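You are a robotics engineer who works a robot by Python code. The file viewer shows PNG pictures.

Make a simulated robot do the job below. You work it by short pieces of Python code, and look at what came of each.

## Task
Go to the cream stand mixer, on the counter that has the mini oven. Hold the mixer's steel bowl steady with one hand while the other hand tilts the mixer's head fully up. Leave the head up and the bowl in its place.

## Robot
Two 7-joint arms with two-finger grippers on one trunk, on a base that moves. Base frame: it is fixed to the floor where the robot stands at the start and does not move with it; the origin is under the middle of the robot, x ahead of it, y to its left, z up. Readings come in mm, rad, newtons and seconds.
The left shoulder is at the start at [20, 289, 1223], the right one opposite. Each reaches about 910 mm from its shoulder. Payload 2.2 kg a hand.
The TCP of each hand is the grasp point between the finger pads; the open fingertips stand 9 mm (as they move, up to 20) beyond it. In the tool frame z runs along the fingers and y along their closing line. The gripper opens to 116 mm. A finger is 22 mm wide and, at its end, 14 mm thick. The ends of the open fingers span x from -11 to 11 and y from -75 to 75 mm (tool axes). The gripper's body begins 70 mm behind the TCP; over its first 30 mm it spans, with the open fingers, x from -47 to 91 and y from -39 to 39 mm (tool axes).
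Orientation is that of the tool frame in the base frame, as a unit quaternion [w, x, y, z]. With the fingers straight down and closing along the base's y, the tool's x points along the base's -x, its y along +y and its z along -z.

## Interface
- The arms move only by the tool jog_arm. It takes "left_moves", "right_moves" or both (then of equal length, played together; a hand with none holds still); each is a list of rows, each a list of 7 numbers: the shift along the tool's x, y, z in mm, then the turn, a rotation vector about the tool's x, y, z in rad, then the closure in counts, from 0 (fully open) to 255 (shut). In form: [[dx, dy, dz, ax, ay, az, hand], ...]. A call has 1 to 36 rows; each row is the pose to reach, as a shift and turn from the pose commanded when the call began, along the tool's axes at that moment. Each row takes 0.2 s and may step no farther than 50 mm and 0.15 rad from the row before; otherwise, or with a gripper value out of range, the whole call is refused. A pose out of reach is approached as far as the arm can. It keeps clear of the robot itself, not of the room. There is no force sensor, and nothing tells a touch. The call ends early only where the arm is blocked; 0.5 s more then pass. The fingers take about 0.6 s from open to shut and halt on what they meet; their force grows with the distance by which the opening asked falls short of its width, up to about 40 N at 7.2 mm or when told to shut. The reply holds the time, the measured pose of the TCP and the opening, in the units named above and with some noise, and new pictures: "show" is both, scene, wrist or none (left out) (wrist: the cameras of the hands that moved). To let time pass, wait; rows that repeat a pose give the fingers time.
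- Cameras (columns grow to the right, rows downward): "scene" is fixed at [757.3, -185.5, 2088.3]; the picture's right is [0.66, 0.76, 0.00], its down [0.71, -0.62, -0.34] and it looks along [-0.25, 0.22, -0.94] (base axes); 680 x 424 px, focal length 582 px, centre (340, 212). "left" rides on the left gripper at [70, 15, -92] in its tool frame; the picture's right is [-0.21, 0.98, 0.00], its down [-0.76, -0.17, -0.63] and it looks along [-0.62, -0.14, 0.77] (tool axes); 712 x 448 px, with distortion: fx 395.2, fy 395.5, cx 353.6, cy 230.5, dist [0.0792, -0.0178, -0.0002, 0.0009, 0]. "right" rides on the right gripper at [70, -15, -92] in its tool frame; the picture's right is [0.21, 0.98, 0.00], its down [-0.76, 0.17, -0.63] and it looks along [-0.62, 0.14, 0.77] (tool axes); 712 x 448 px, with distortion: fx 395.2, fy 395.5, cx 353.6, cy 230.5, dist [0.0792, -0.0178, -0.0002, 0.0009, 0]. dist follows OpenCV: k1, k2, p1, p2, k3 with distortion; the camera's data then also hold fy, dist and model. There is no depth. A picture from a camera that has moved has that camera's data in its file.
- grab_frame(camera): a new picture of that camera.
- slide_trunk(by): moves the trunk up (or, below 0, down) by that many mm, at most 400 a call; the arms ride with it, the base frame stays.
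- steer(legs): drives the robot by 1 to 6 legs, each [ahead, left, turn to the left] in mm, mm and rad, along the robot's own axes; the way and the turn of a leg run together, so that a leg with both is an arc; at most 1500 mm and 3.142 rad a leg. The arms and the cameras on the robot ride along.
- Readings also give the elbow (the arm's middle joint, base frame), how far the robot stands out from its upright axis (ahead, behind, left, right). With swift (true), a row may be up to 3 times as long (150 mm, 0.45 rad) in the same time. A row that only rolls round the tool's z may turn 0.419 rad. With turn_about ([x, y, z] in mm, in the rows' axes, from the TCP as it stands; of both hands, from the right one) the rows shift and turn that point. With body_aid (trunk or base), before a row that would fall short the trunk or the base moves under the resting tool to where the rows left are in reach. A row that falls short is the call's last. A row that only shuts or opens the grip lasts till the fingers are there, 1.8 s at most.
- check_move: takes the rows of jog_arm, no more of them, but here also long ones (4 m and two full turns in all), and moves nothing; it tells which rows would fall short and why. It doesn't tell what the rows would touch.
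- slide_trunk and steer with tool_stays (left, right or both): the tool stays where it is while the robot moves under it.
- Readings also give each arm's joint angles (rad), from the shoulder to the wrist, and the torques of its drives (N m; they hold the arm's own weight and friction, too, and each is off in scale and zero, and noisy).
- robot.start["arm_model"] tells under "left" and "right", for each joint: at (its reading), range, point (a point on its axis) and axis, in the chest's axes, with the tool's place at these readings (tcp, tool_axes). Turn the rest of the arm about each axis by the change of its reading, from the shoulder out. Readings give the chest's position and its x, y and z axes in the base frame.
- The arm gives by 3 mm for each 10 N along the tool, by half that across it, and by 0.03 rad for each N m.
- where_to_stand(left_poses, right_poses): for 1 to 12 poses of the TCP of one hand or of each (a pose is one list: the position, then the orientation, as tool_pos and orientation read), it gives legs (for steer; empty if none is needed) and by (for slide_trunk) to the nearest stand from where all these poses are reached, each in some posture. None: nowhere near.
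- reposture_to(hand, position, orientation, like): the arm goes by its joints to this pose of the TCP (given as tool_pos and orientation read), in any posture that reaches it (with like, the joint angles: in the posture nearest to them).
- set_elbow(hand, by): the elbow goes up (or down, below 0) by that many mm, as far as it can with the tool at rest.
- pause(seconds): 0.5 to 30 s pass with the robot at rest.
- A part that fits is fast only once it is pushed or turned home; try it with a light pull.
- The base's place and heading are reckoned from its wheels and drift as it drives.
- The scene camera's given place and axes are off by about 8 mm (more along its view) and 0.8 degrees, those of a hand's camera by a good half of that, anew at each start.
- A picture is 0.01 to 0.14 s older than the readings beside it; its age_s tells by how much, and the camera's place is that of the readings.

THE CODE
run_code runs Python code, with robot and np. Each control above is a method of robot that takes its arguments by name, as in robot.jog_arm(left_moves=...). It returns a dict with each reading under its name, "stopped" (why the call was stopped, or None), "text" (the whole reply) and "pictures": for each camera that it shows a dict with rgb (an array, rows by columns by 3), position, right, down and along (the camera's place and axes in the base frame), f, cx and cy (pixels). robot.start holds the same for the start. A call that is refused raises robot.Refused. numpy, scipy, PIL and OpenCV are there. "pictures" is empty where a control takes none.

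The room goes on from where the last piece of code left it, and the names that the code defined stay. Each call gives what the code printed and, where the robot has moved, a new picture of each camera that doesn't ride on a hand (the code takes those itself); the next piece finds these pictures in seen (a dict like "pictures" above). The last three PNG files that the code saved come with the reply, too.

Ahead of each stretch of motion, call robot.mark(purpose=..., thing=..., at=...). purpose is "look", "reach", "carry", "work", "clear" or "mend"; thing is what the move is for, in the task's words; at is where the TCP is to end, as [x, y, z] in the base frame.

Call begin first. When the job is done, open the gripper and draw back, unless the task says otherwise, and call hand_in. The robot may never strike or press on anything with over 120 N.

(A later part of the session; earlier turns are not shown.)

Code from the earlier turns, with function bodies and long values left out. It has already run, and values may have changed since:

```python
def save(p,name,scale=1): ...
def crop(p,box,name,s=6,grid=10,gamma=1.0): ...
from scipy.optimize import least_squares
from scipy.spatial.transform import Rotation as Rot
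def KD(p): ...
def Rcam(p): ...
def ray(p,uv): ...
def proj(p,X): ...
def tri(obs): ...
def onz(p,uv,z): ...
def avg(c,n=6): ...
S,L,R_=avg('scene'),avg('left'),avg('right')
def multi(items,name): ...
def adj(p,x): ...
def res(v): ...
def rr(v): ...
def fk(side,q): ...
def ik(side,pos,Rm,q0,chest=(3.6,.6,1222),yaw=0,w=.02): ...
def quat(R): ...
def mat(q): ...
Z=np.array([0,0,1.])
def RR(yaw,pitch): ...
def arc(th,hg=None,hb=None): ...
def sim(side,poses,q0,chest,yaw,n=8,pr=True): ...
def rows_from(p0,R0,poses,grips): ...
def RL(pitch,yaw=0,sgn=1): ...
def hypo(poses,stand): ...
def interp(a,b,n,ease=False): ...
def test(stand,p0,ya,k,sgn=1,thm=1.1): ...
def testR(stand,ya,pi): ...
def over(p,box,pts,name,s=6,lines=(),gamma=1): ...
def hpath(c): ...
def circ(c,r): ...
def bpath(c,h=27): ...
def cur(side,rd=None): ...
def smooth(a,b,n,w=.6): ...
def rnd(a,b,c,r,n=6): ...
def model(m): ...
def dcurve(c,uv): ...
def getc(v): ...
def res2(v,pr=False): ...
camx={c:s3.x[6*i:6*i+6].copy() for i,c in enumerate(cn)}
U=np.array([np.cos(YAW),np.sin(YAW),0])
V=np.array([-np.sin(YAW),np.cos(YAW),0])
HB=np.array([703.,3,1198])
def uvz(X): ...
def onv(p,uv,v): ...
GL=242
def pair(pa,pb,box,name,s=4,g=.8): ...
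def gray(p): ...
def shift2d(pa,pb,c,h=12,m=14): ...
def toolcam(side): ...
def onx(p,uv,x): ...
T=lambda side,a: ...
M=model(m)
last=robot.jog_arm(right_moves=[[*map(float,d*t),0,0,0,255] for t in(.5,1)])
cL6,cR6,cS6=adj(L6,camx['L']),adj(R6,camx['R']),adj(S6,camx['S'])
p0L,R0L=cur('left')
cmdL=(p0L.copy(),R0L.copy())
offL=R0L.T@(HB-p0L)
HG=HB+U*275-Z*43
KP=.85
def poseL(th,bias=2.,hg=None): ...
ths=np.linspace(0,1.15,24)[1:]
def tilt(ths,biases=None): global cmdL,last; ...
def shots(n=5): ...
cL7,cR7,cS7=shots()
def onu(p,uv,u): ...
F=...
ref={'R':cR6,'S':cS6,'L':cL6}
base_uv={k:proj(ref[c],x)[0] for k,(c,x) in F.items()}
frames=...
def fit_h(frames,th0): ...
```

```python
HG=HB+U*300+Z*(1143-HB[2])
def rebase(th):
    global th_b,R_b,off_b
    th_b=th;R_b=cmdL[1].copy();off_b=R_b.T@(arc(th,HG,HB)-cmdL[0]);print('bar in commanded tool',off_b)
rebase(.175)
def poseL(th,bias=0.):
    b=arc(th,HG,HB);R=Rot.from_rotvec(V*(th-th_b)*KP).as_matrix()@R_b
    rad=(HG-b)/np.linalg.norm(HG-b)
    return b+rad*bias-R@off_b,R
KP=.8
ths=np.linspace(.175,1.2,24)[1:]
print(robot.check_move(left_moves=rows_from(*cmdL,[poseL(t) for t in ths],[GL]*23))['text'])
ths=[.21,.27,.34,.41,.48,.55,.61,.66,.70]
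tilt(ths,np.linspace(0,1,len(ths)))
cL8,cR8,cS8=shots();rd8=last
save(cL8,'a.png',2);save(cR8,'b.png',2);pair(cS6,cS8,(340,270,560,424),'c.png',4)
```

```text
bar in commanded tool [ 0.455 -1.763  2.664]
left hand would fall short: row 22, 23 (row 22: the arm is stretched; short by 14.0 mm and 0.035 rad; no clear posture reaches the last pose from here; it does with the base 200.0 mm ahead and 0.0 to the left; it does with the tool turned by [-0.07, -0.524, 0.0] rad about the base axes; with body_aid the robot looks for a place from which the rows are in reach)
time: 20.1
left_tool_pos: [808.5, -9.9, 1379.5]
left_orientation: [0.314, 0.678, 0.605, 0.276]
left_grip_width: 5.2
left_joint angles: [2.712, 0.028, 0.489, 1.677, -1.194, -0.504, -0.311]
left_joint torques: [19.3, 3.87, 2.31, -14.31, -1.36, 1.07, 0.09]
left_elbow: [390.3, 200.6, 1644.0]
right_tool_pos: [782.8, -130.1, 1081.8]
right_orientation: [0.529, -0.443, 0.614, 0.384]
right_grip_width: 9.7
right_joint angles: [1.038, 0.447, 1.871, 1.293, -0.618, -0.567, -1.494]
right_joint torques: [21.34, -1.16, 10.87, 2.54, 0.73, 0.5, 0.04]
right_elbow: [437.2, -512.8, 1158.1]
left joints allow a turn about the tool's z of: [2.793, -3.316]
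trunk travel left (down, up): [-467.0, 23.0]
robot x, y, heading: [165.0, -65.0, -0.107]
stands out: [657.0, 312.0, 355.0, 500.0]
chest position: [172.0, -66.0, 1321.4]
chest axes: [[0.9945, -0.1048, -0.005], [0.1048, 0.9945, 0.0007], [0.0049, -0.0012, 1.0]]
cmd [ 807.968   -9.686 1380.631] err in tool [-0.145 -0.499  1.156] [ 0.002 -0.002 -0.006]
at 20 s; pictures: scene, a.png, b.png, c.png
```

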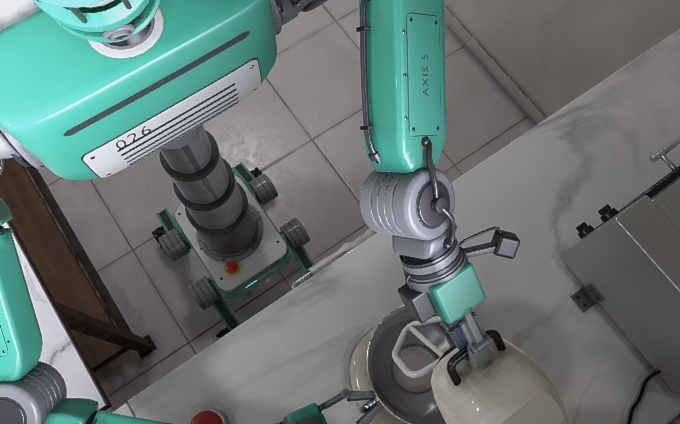

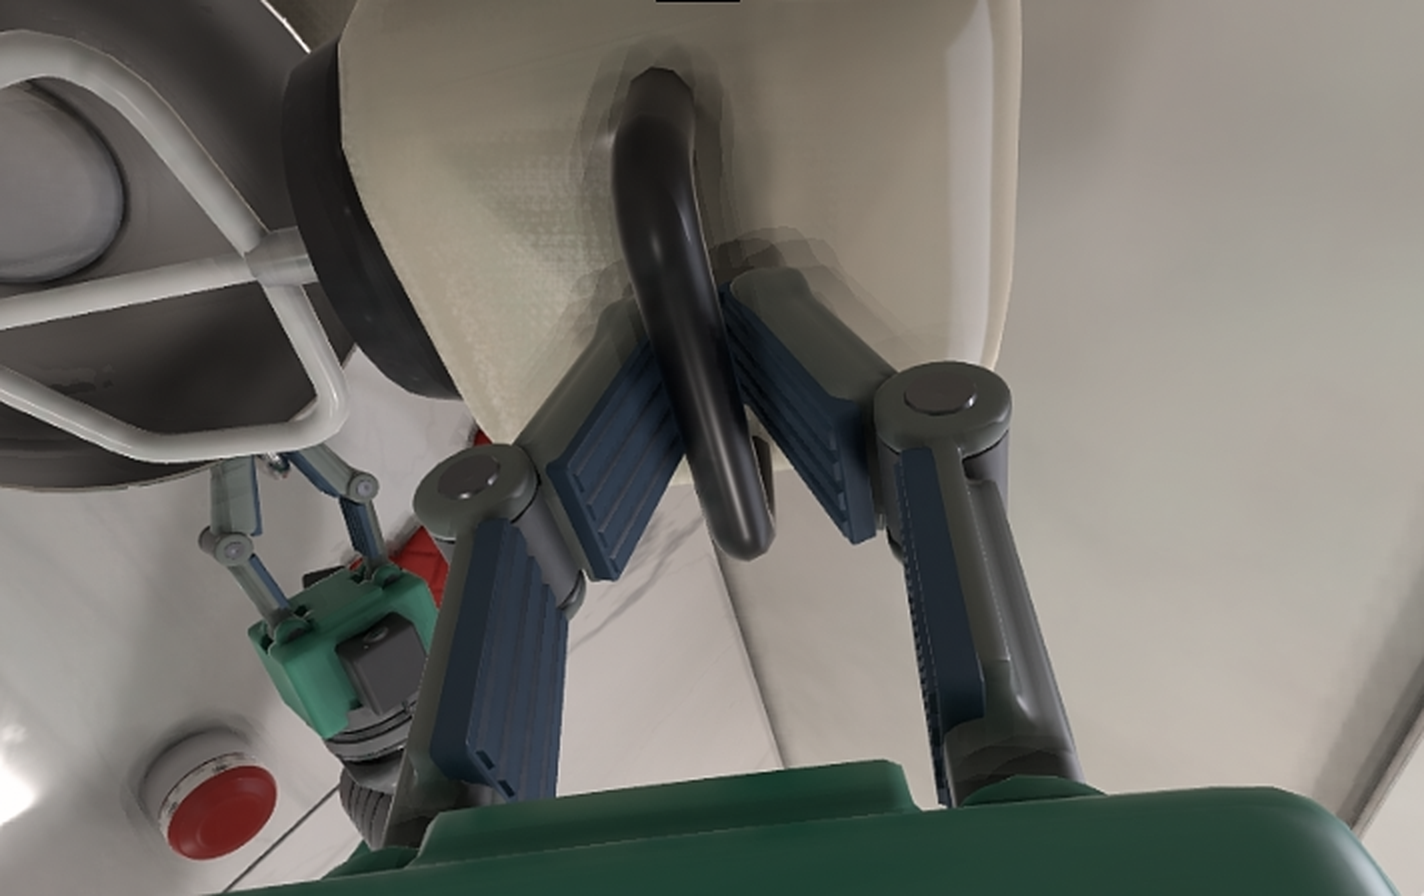

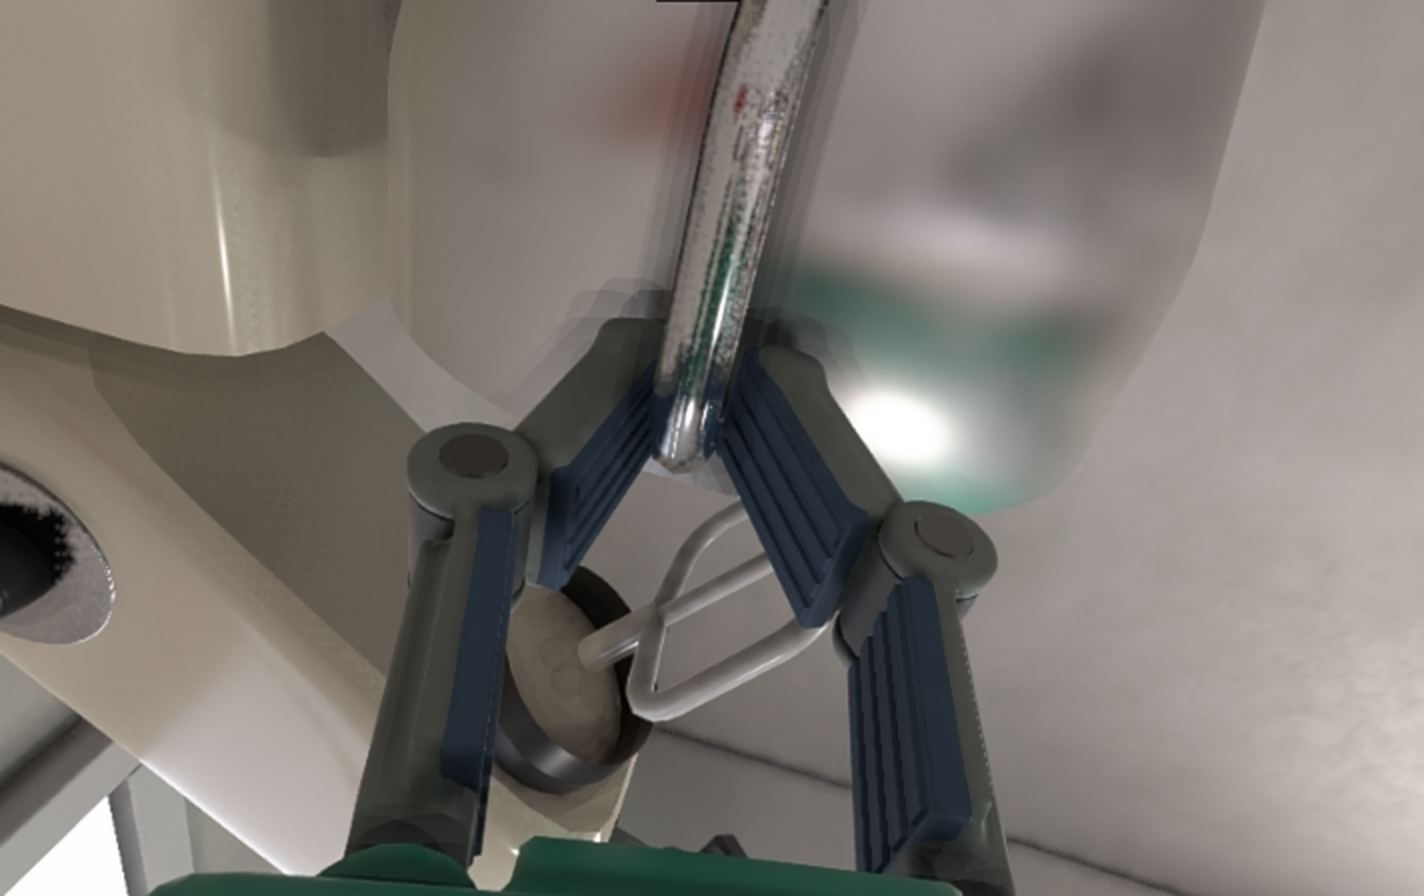

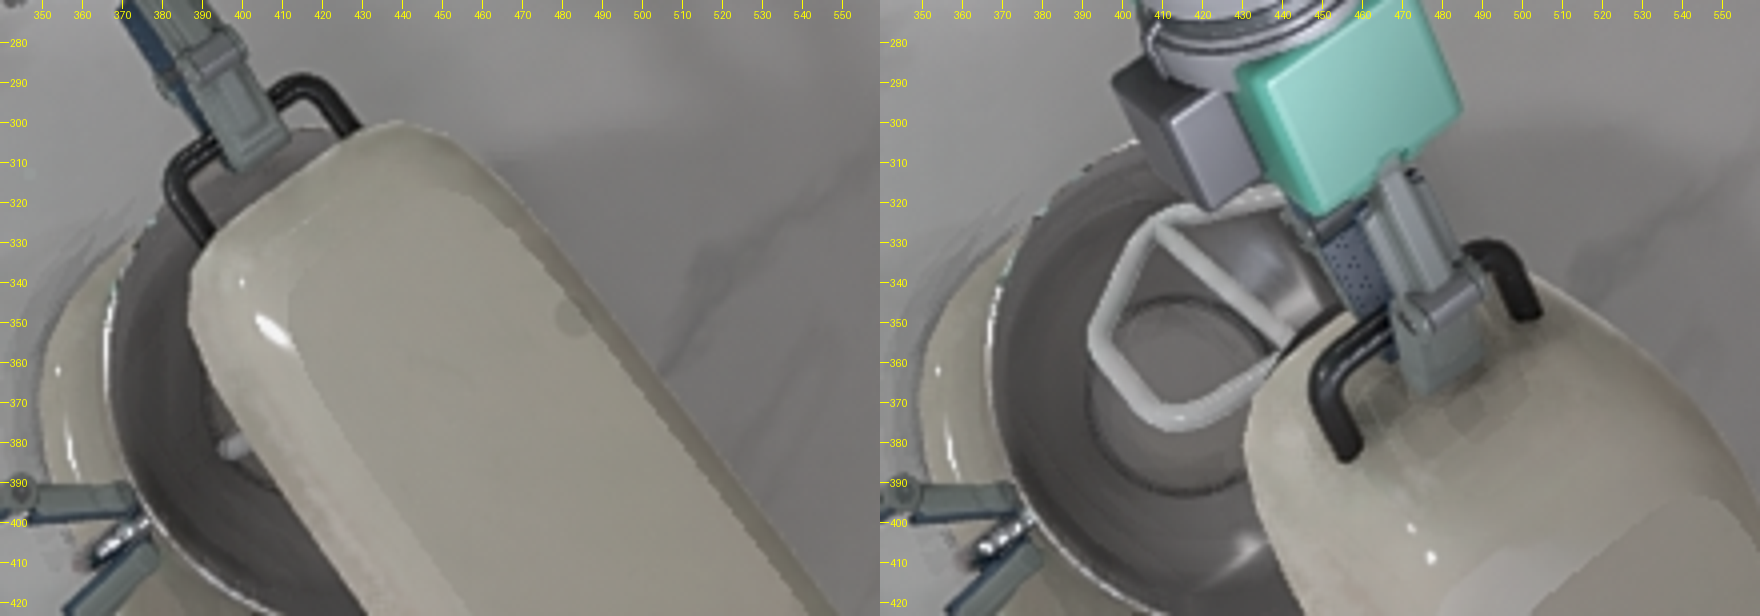

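```python
def jac(side,rd):
    q=np.array(rd[side+'_joint angles']);J=[]
    p0,R0,_=fk(side,q)
    for i in range(7):
        dq=q.copy();dq[i]+=1e-4;J.append((fk(side,dq)[0]-p0)/1e-4/1000)
    return np.array(J)@Rot.from_euler('z',rd['robot x, y, heading'][2]).as_matrix().T
def dforce(rd0,rd1,side='left'):
    w=1/np.array([.5,.5,.3,.4,.15,.15,.1])
    return np.linalg.lstsq(jac(side,rd1)*w[:,None],(np.array(rd1[side+'_joint torques'])-rd0[side+'_joint torques'])*w,rcond=None)[0]
th=.70;rebase(th);KP=.55
print(robot.check_move(left_moves=rows_from(*cmdL,[poseL(t) for t in np.linspace(.7,1.25,12)[1:]],[GL]*11))['text'])
log=[]
def step(dth):
    global th,cmdL,last
    prev=last;th+=dth;ps=poseL(th)
    last=robot.jog_arm(left_moves=rows_from(*cmdL,[ps],[GL]),show='none');cmdL=ps
    p,R=cur('left');b=arc(th,HG,HB);rad=(HG-b)/np.linalg.norm(HG-b);tan=np.cross(rad,V)
    e=p-cmdL[0];f=dforce(prev,last)
    r=robot.grab_frame(camera='right')['pictures']['right'];l=robot.grab_frame(camera='left')['pictures']['left']
    cs=shift2d(cR8,r,(112,168),12,12)[0];bs=shift2d(cL8,l,(375,270),10,12)[0]
    log.append((th,last,l,r))
    print('th %.3f t %.1f lag %.1f rad %.1f dF %.1f / %.1f'%(th,last['time'],-e@tan,e@rad,f@tan,f@rad),'col',cs.round(1),'bar',bs.round(1),last['left_grip_width'],last['left_joint torques'],last['stopped'])
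    return (-e@tan>2.2) or f@tan>7 or np.linalg.norm(cs)>3 or np.linalg.norm(bs)>6 or last['stopped']
robot.mark(purpose="work",thing="mixer's head",at=[float(a) for a in poseL(.98)[0]])
while th<1.09:
    if step(.04):break
print(last['text'])
cL9,cR9,cS9=shots()
save(cL9,'a.png',2);save(cR9,'b.png',2);pair(cS6,cS9,(340,270,560,424),'c.png',4)
```

```text
bar in commanded tool [ 0.453 -1.589  1.68 ]
left hand would fall short: row 10, 11 (row 10: the arm is stretched; short by 11.0 mm and 0.017 rad; no clear posture reaches the last pose from here; it does with the base 100.0 mm ahead and 0.0 to the left; it does with the tool turned by [-0.07, -0.524, 0.0] rad about the base axes; with body_aid the robot looks for a place from which the rows are in reach)
th 0.740 t 20.7 lag 1.4 rad -0.1 dF -0.1 / 0.1 col [-0.6  0.2] bar [0.3 0.1] 4.9 [19.23, 2.23, 3.57, -14.68, -1.14, 1.44, 0.07] None
th 0.780 t 21.4 lag 0.9 rad 1.4 dF 0.4 / 0.6 col [-0.6  0.3] bar [ 0.3 -0.1] 4.9 [19.24, 1.84, 3.87, -14.24, -1.3, 1.68, 0.07] None
th 0.820 t 22.0 lag -0.7 rad 1.8 dF -5.8 / -1.2 col [-0.8  0.2] bar [0.4 0.9] 4.6 [18.4, 2.59, 3.7, -11.6, -0.83, 0.96, 0.03] None
th 0.860 t 22.7 lag 0.6 rad 1.2 dF -0.3 / -1.0 col [-0.3  0.5] bar [0.3 1.7] 4.6 [19.66, 1.71, 3.93, -10.92, -0.87, 1.23, 0.05] None
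th 0.900 t 23.3 lag 5.4 rad 4.3 dF 14.3 / -2.8 col [-1.7 -0.4] bar [-3.9  7.2] 5.6 [23.85, 3.09, 5.04, -18.15, -2.32, 3.22, 0.13] None
time: 23.3
left_tool_pos: [855.9, -14.1, 1408.2]
left_orientation: [0.271, 0.697, 0.618, 0.244]
left_grip_width: 5.6
left_joint angles: [2.524, 0.094, 0.646, 1.321, -0.998, -0.794, -0.695]
left_joint torques: [23.85, 3.09, 5.04, -18.15, -2.32, 3.22, 0.13]
left_elbow: [447.0, 211.5, 1606.0]
right_tool_pos: [782.3, -129.2, 1081.8]
right_orientation: [0.528, -0.444, 0.615, 0.382]
right_grip_width: 9.7
right_joint angles: [1.04, 0.447, 1.869, 1.295, -0.618, -0.564, -1.491]
right_joint torques: [21.87, -0.99, 10.69, 3.1, 0.73, 0.54, 0.12]
right_elbow: [438.4, -514.7, 1158.3]
left joints allow a turn about the tool's z of: [2.269, -3.665]
trunk travel left (down, up): [-467.0, 23.0]
robot x, y, heading: [165.0, -65.0, -0.107]
stands out: [704.0, 313.0, 380.0, 500.0]
chest position: [170.4, -66.1, 1321.2]
chest axes: [[0.9945, -0.1047, -0.004], [0.1047, 0.9945, 0.0005], [0.004, -0.0009, 1.0]]
at 23 s; pictures: scene, a.png, b.png, c.png
```

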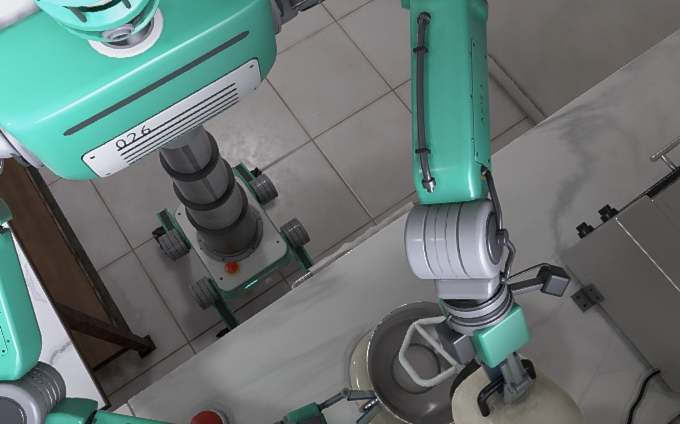

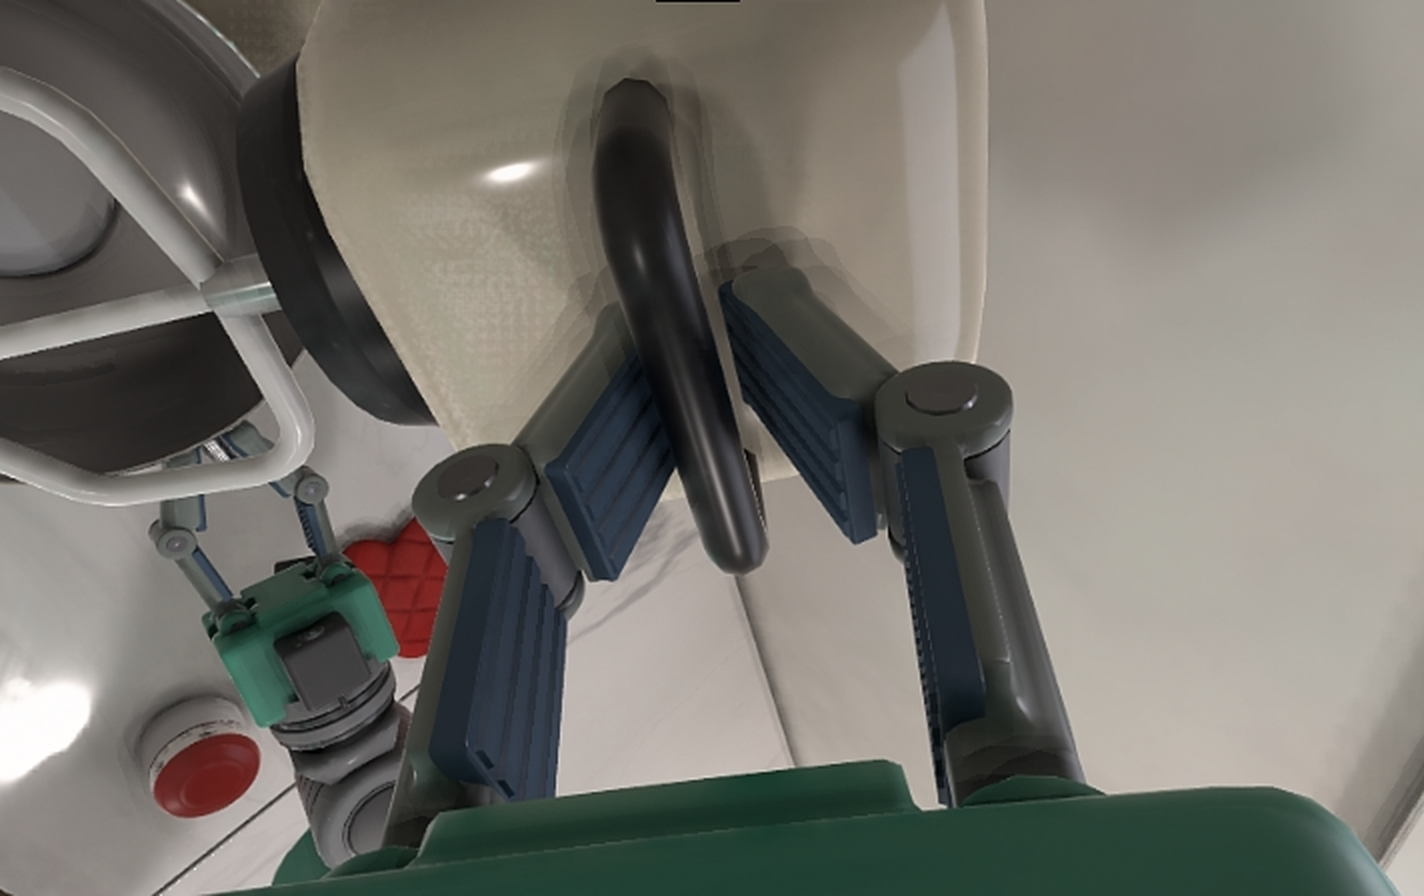

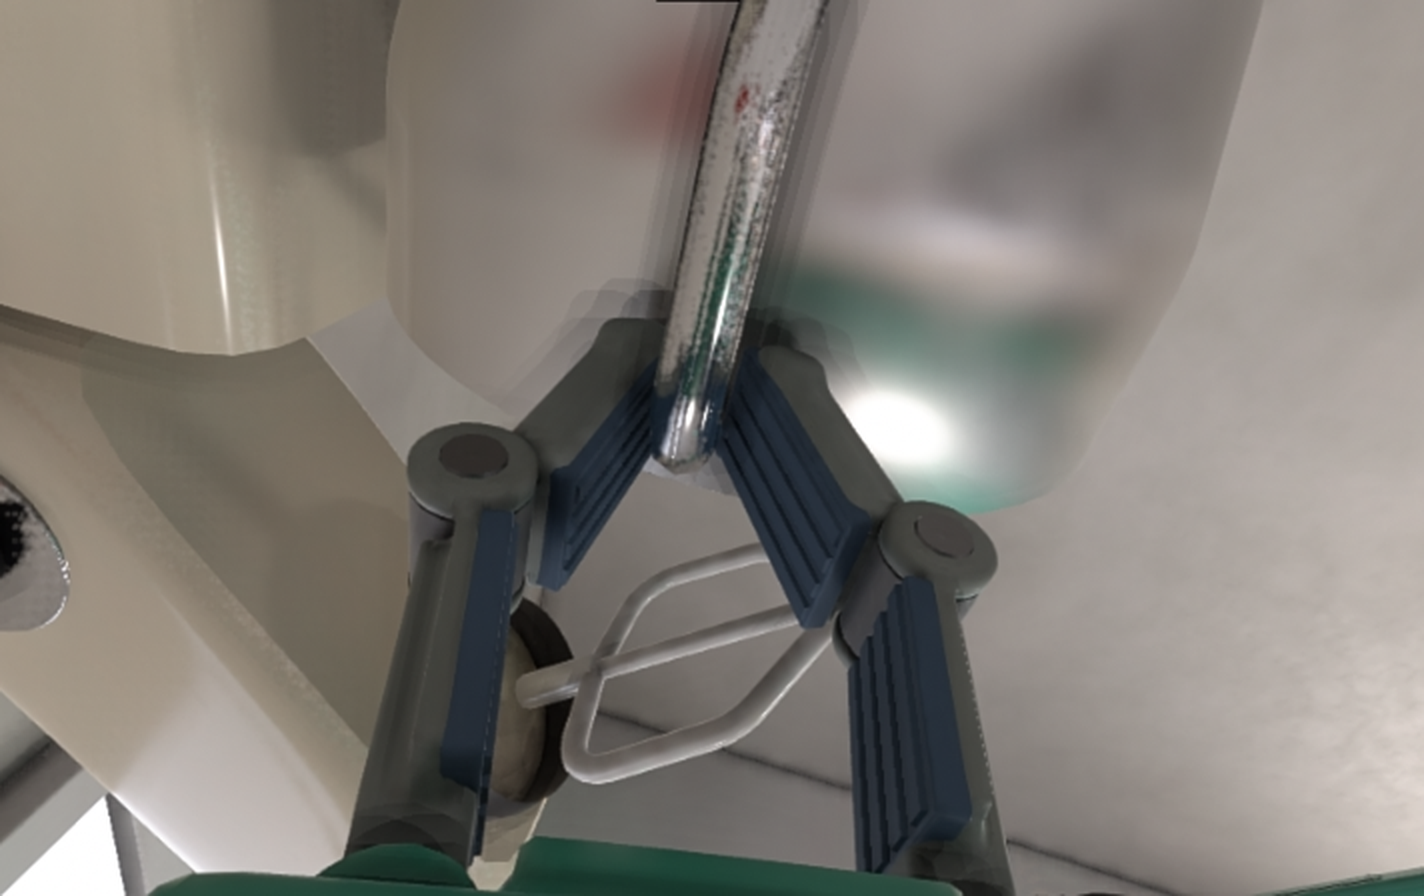

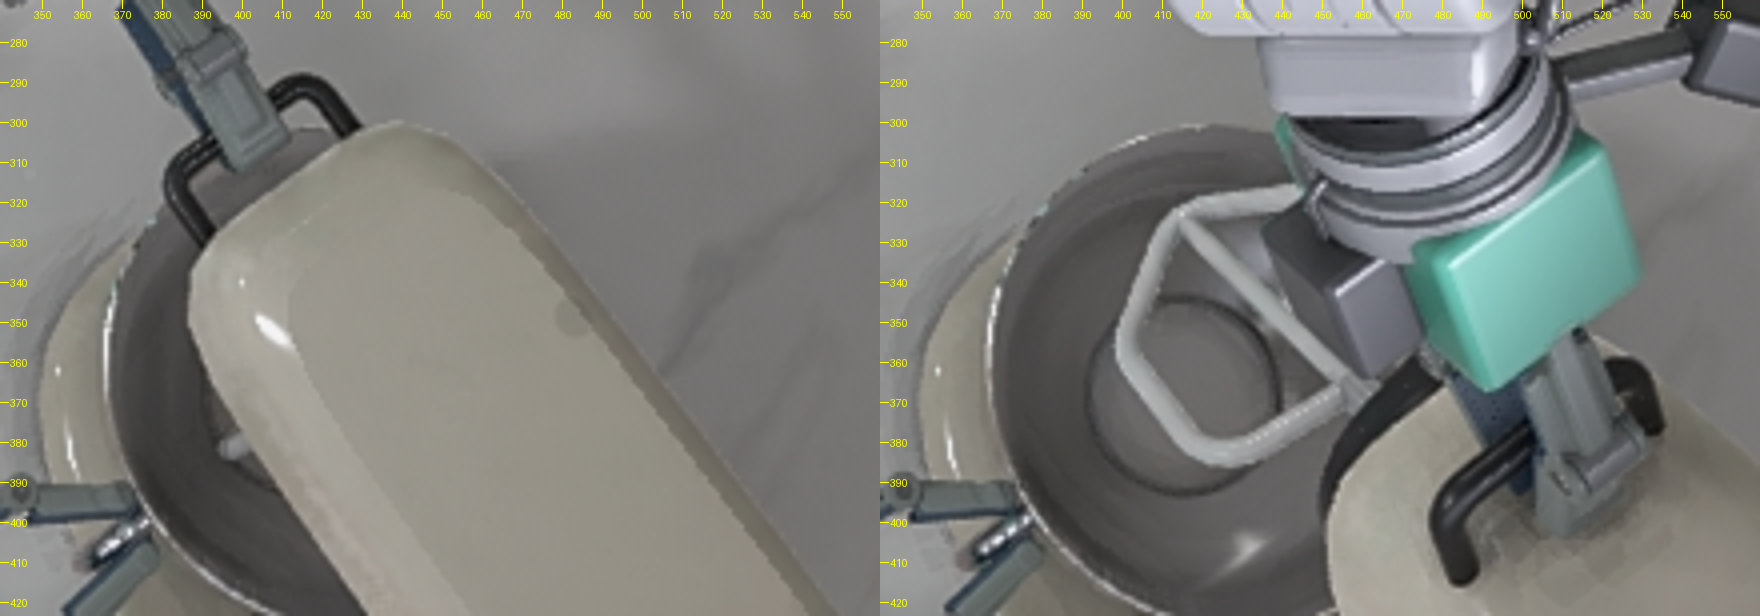

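```python
ims=[cR8]+[l[3] for l in log]
c=np.array([328,352])
for i in range(1,len(ims)):
    d,q=shift2d(ims[i-1],ims[i],tuple(int(a) for a in c.round()),11,16);c=c+d
    print('%.2f'%log[i-1][0],d.round(1),round(float(q),2),c.round(1))
multi([(ims[i],(250,260,440,410),3,.8) for i in(3,4,5)],'a.png')
print('root',[shift2d(cL8,l[2],(329,40),9,20)[0].round(1) for l in log])
print('base in scene',shift2d(cS6,cS9,(355,372),8,4),shift2d(S,cS9,(355,372),8,4))
```

```text
0.74 [-6.2  7.8] 0.97 [321.8 359.8]
0.78 [-7.   7.8] 0.95 [314.8 367.6]
0.82 [-7.9  7.1] 0.95 [306.9 374.7]
0.86 [-7.   6.1] 0.97 [299.9 380.8]
0.90 [-4.5  2.9] 0.99 [295.4 383.7]
root [array([-1.8,  0.6]), array([-3.8,  1.1]), array([-6.1,  1.9]), array([-7.6,  3. ]), array([-12.5,   5.4])]
base in scene (array([0.047, 0.18 ]), np.float32(0.9954679)) (array([-0.056,  0.169]), np.float32(0.989114))
at 23 s; pictures: a.png
```

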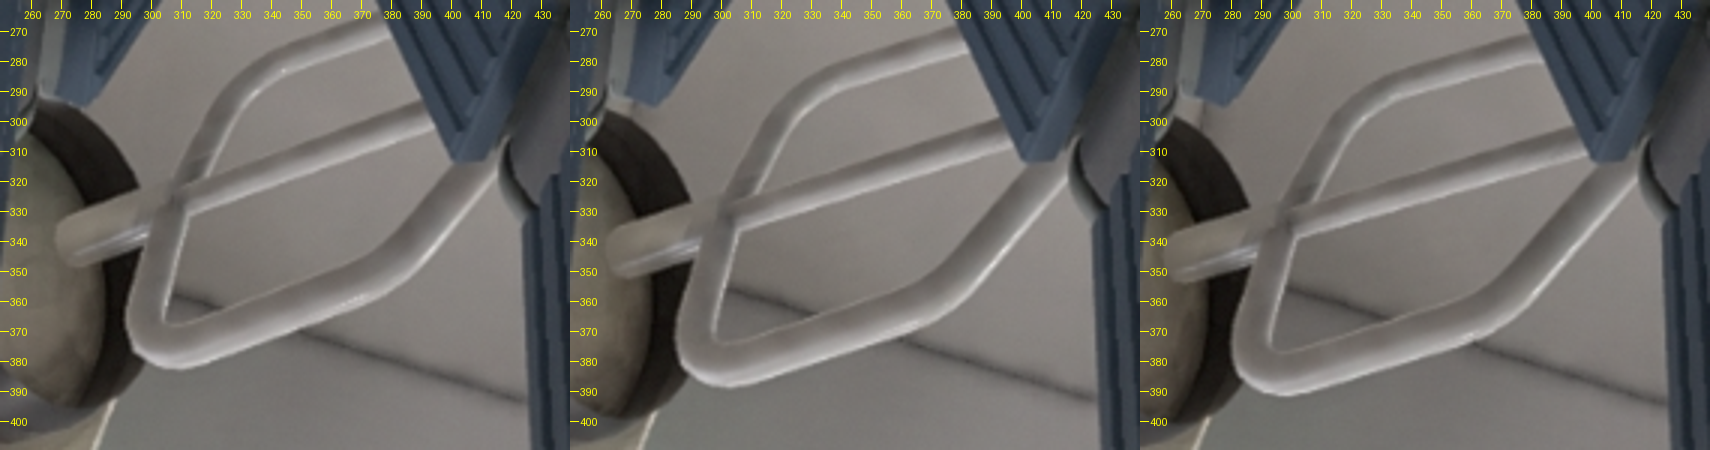

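```python
robot.mark(purpose="work",thing="mixer's head",at=[float(a) for a in poseL(th+.014)[0]])
step(.014)
cL10,cR10,cS10=shots()
print('beater',shift2d(cR9,cR10,(295,384),11,8),shift2d(cR9,cR10,(298,335),11,8),'dial',shift2d(cR9,cR10,(24,300),12,8),'column',shift2d(cR9,cR10,(112,168),12,8),'room',shift2d(cR9,cR10,(30,385),14,8))
print('scene: head',shift2d(cS9,cS10,(483,402),8,5),'beater',shift2d(cS9,cS10,(415,324),8,5),'base',shift2d(cS9,cS10,(355,372),8,4))
print(last['text'])
```

```text
th 0.914 t 23.9 lag 6.0 rad 4.2 dF 7.0 / -0.2 col [-4.  -1.7] bar [-5.2  7.1] 6.6 [25.02, 3.49, 4.72, -21.74, -3.23, 3.86, 0.09] None
beater (array([-2.176, -0.826]), np.float32(0.99369335)) (array([-1.736, -0.664]), np.float32(0.9655864)) dial (array([-2.797, -0.563]), np.float32(0.8445219)) column (array([-2.267, -1.146]), np.float32(0.99376994)) room (array([-0.816,  0.182]), np.float32(0.9985918))
scene: head (array([0.966, 1.349]), np.float32(0.9957948)) beater (array([0.26 , 0.663]), np.float32(0.9713527)) base (array([0.031, 0.019]), np.float32(0.99343586))
time: 23.9
left_tool_pos: [859.0, -14.3, 1410.0]
left_orientation: [0.271, 0.698, 0.619, 0.237]
left_grip_width: 6.6
left_joint angles: [2.51, 0.098, 0.658, 1.299, -0.984, -0.81, -0.719]
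left_joint torques: [25.02, 3.49, 4.72, -21.74, -3.23, 3.86, 0.09]
left_elbow: [450.0, 213.8, 1602.5]
right_tool_pos: [782.9, -128.3, 1083.0]
right_orientation: [0.528, -0.443, 0.615, 0.383]
right_grip_width: 9.7
right_joint angles: [1.04, 0.447, 1.871, 1.293, -0.616, -0.567, -1.491]
right_joint torques: [20.82, -1.14, 10.56, 2.56, 0.71, 0.38, -0.06]
right_elbow: [438.5, -511.4, 1158.8]
left joints allow a turn about the tool's z of: [2.269, -3.84]
trunk travel left (down, up): [-467.0, 23.0]
robot x, y, heading: [164.9, -65.0, -0.107]
stands out: [707.0, 313.0, 383.0, 500.0]
chest position: [169.9, -65.9, 1321.2]
chest axes: [[0.9945, -0.1048, -0.0037], [0.1048, 0.9945, 0.0003], [0.0036, -0.0007, 1.0]]
at 24 s; pictures: scene
```

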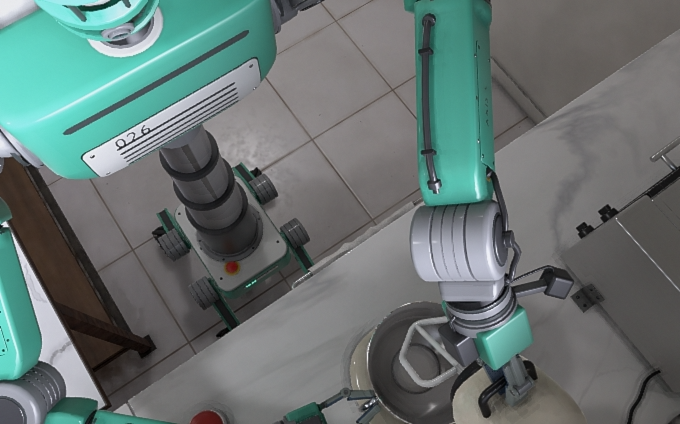

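```python
ps=[poseL(.89),poseL(.878),poseL(.878)]
robot.mark(purpose="clear",thing="mixer's head",at=[float(a) for a in ps[-1][0]])
last=robot.jog_arm(left_moves=rows_from(*cmdL,ps,[GL,GL,165]));cmdL=ps[-1];print(last['text'])
cL11,cR11,cS11=shots()
print('beater',shift2d(cR9,cR11,(295,384),11,14),'column',shift2d(cR9,cR11,(112,168),12,8),'room',shift2d(cR9,cR11,(30,385),14,8))
save(cL11,'a.png',2);save(cR11,'b.png',2)
```

```text
time: 25.6
left_tool_pos: [853.4, -14.4, 1410.1]
left_orientation: [0.28, 0.692, 0.618, 0.248]
left_grip_width: 39.7
left_joint angles: [2.545, 0.094, 0.632, 1.354, -1.011, -0.763, -0.663]
left_joint torques: [18.58, 1.64, 4.23, -10.28, -0.58, 0.95, 0.03]
left_elbow: [440.2, 213.8, 1611.7]
right_tool_pos: [783.3, -131.3, 1083.1]
right_orientation: [0.528, -0.445, 0.613, 0.385]
right_grip_width: 9.7
right_joint angles: [1.04, 0.447, 1.871, 1.293, -0.616, -0.569, -1.494]
right_joint torques: [21.23, -0.44, 10.88, 2.44, 0.68, 0.86, 0.08]
right_elbow: [438.5, -511.4, 1158.8]
left joints allow a turn about the tool's z of: [2.443, -3.665]
trunk travel left (down, up): [-467.0, 23.0]
robot x, y, heading: [165.1, -65.0, -0.107]
stands out: [716.0, 312.0, 380.0, 500.0]
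chest position: [171.9, -66.0, 1322.6]
chest axes: [[0.9945, -0.1047, -0.0047], [0.1048, 0.9945, 0.0007], [0.0046, -0.0012, 1.0]]
beater (array([ 0.487, -0.43 ]), np.float32(0.9775603)) column (array([-0.775,  0.466]), np.float32(0.9885949)) room (array([-0.177,  0.519]), np.float32(0.9951248))
at 26 s; pictures: scene, a.png, b.png
```

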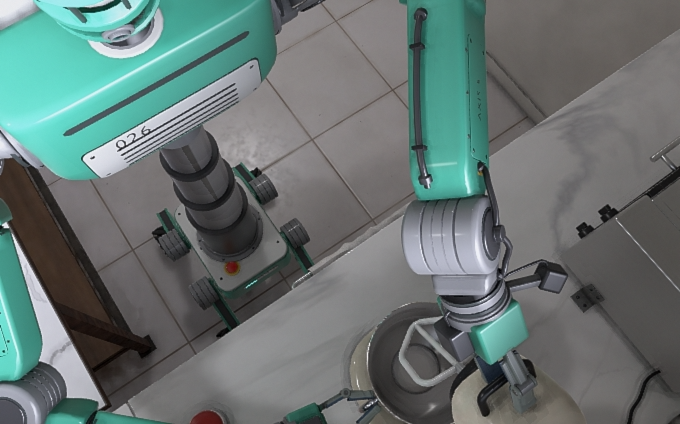

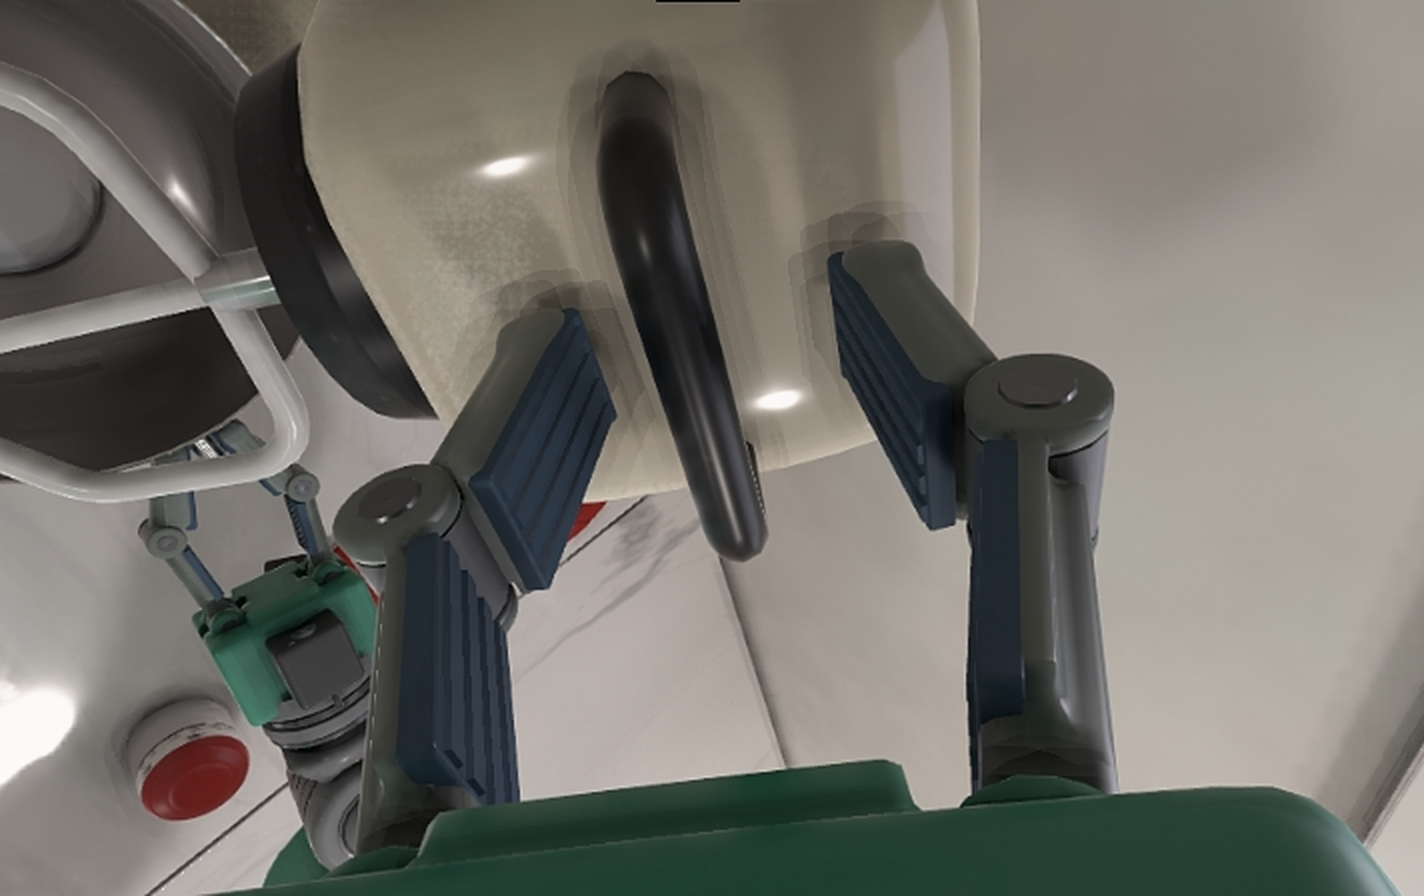

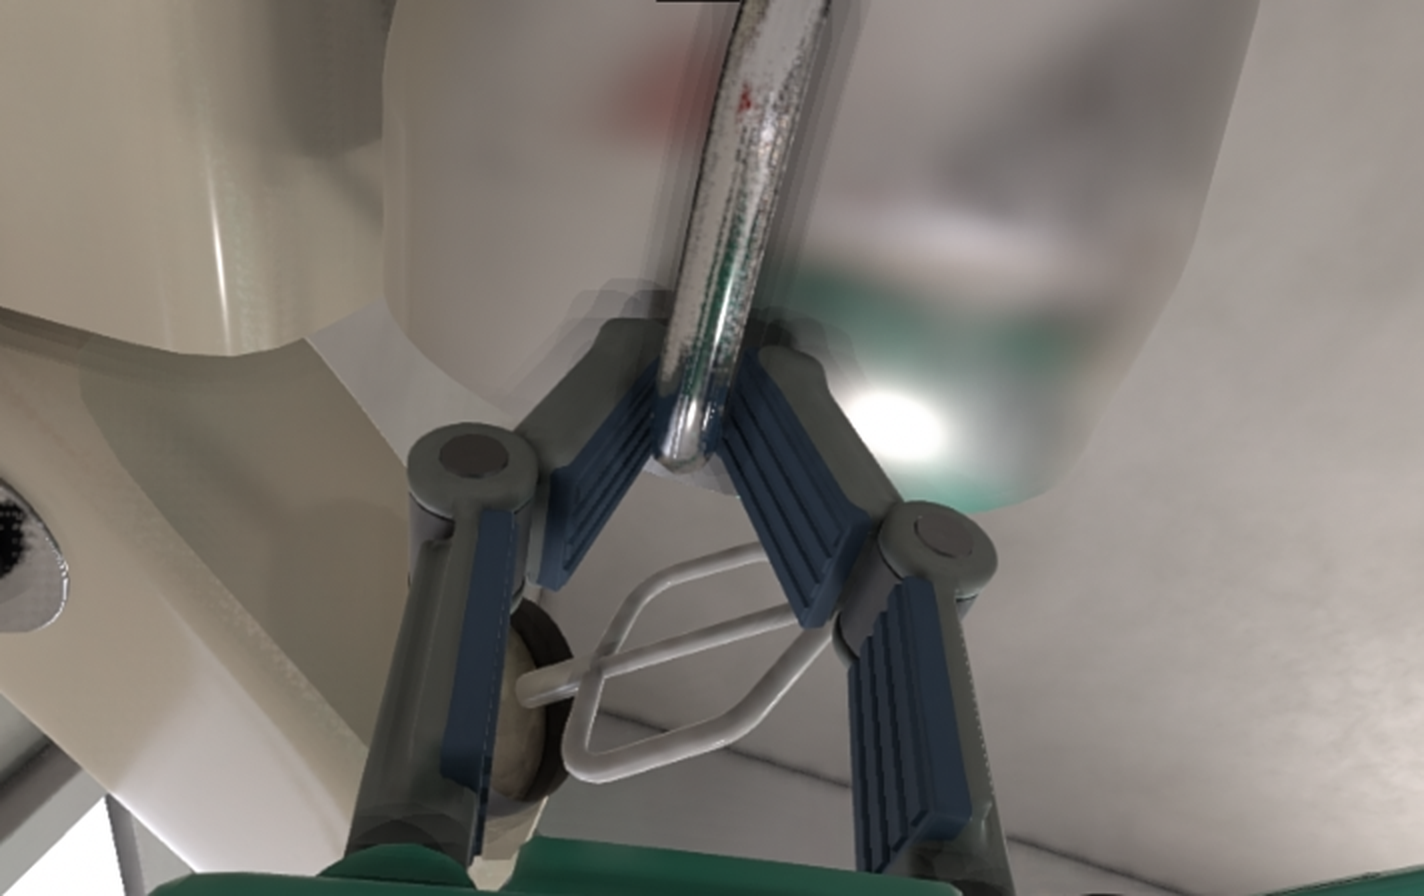

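```python
n=8;ts=np.linspace(0,1,n+1)[1:];ts=.4*ts+.6*ts*ts*(3-2*ts)
gs=[165,160,140,100,50,0,0,0]
lrows=[[0,0,0,0,0,0,165]]+[[0,float(-25*t*t),float(-125*t),0,0,0,g] for t,g in zip(ts,gs)]
rrows=[[0,0,0,0,0,0,180]]+[[float(-15*t*t),0,float(-115*t),0,0,0,g] for t,g in zip(ts,[180]+gs[1:])]
c=robot.check_move(left_moves=lrows,right_moves=rrows);print(c['text'])
if 'every row' in c['text']:
    robot.mark(purpose="clear",thing="mixer's steel bowl and mixer's head",at=[float(a) for a in T('right',rrows[-1][:3])])
    last=robot.jog_arm(left_moves=lrows,right_moves=rrows);print(last['text'])
    cL12,cR12,cS12=shots()
    print('scene: beater',shift2d(cS11,cS12,(415,324),8,8),'handle',shift2d(cS11,cS12,(483,402),8,8),'base',shift2d(S,cS12,(355,372),8,4),'timer',shift2d(S,cS12,(206,412),6,4))
    over(cR12,(0,0,712,448),[],'a.png',2,[M['rim'],M['b']]);save(cL12,'b.png',2);pair(S,cS12,(330,270,560,424),'c.png',4)
```

```text
every row is in reach
time: 29.1
left_tool_pos: [746.3, -2.5, 1482.6]
left_orientation: [0.28, 0.693, 0.616, 0.249]
left_grip_width: 114.2
left_joint angles: [2.822, 0.182, 0.696, 1.595, -0.956, -0.871, -0.614]
left_joint torques: [14.0, 1.29, 4.3, -10.97, -0.59, 0.83, -0.01]
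left_elbow: [357.6, 250.4, 1657.1]
right_tool_pos: [747.8, -235.2, 1114.3]
right_orientation: [0.527, -0.445, 0.614, 0.383]
right_grip_width: 114.1
right_joint angles: [1.014, 0.712, 1.941, 1.492, -0.595, -0.653, -1.452]
right_joint torques: [19.5, 1.22, 11.05, 2.31, 0.7, 0.33, 0.07]
right_elbow: [387.2, -596.3, 1176.5]
left joints allow a turn about the tool's z of: [2.443, -4.014]
right joints allow a turn about the tool's z of: [5.585, -1.745]
trunk travel left (down, up): [-467.0, 23.0]
robot x, y, heading: [165.1, -65.0, -0.107]
stands out: [671.0, 313.0, 408.0, 587.0]
chest position: [171.6, -66.1, 1321.6]
chest axes: [[0.9945, -0.1047, -0.0041], [0.1048, 0.9945, 0.0013], [0.0039, -0.0017, 1.0]]
scene: beater (array([-0.005, -0.018]), np.float32(0.99927425)) handle (array([-0.273, -0.096]), np.float32(0.98268867)) base (array([-0.1 ,  0.24]), np.float32(0.9761003)) timer (array([-0.007,  0.069]), np.float32(0.9989818))
at 29 s; pictures: scene, a.png, b.png, c.png
```

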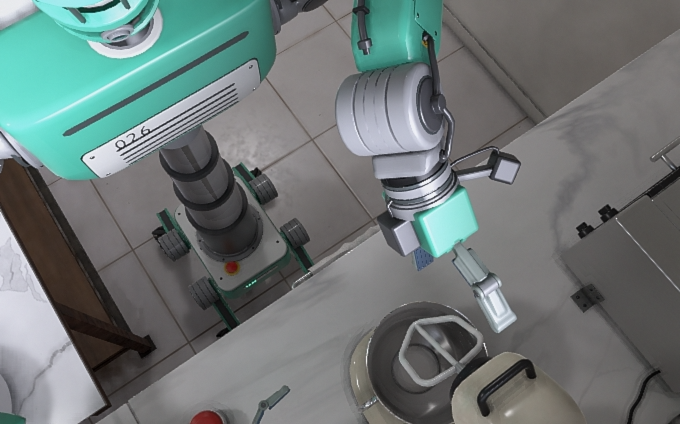

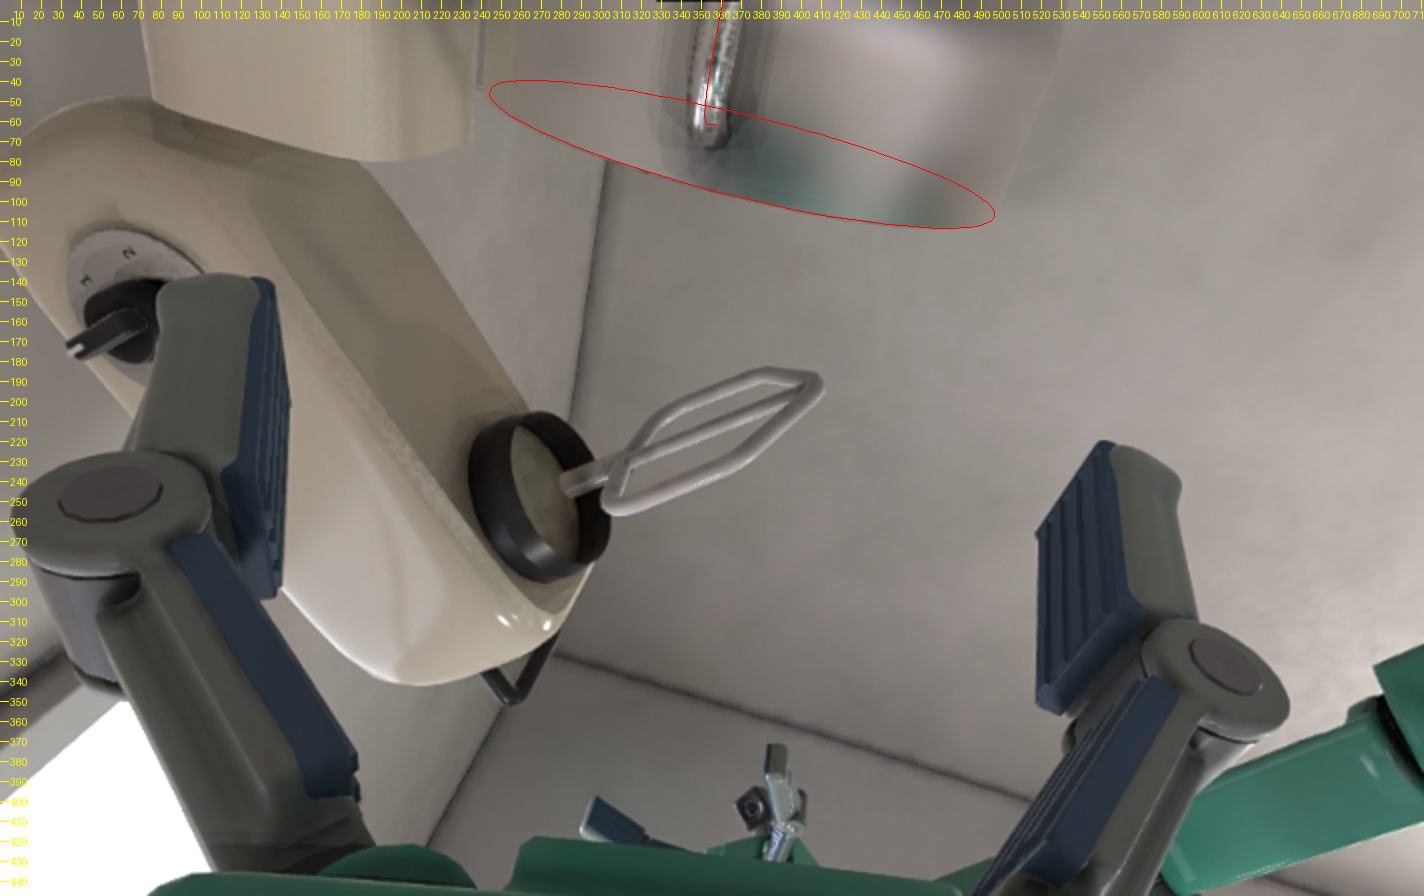

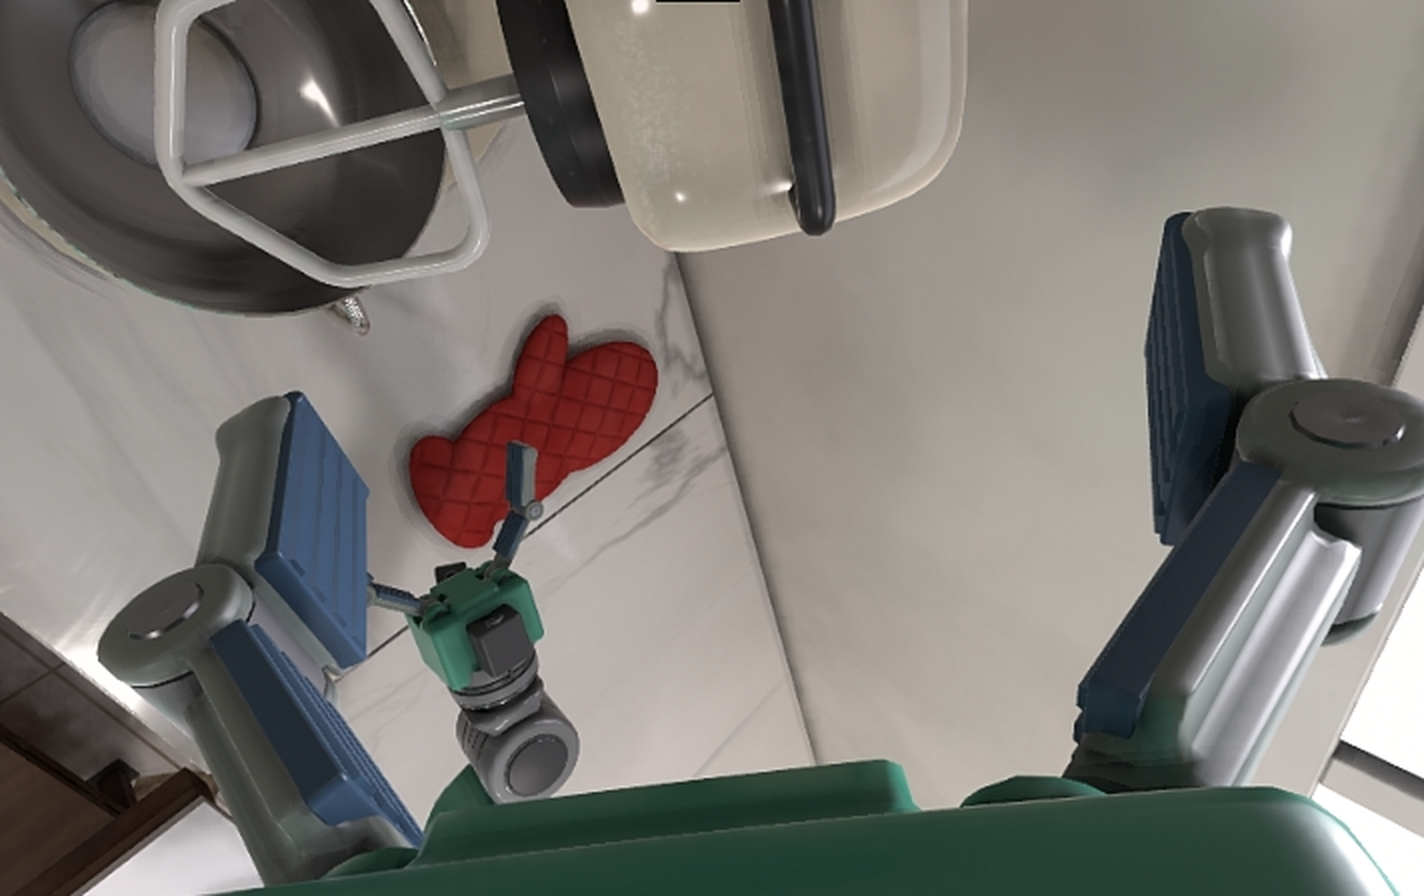

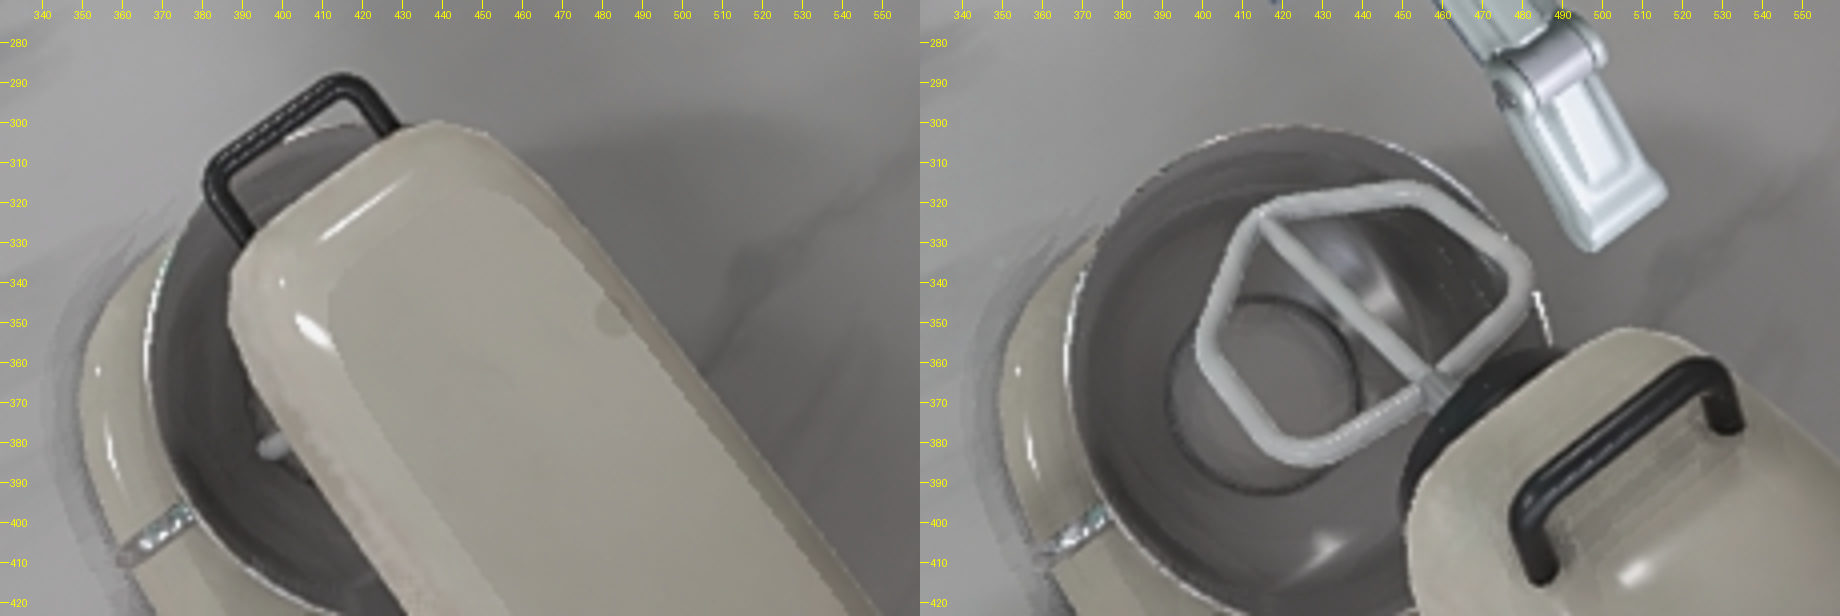

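Request:
hand_in()

```text
Handed in.
```

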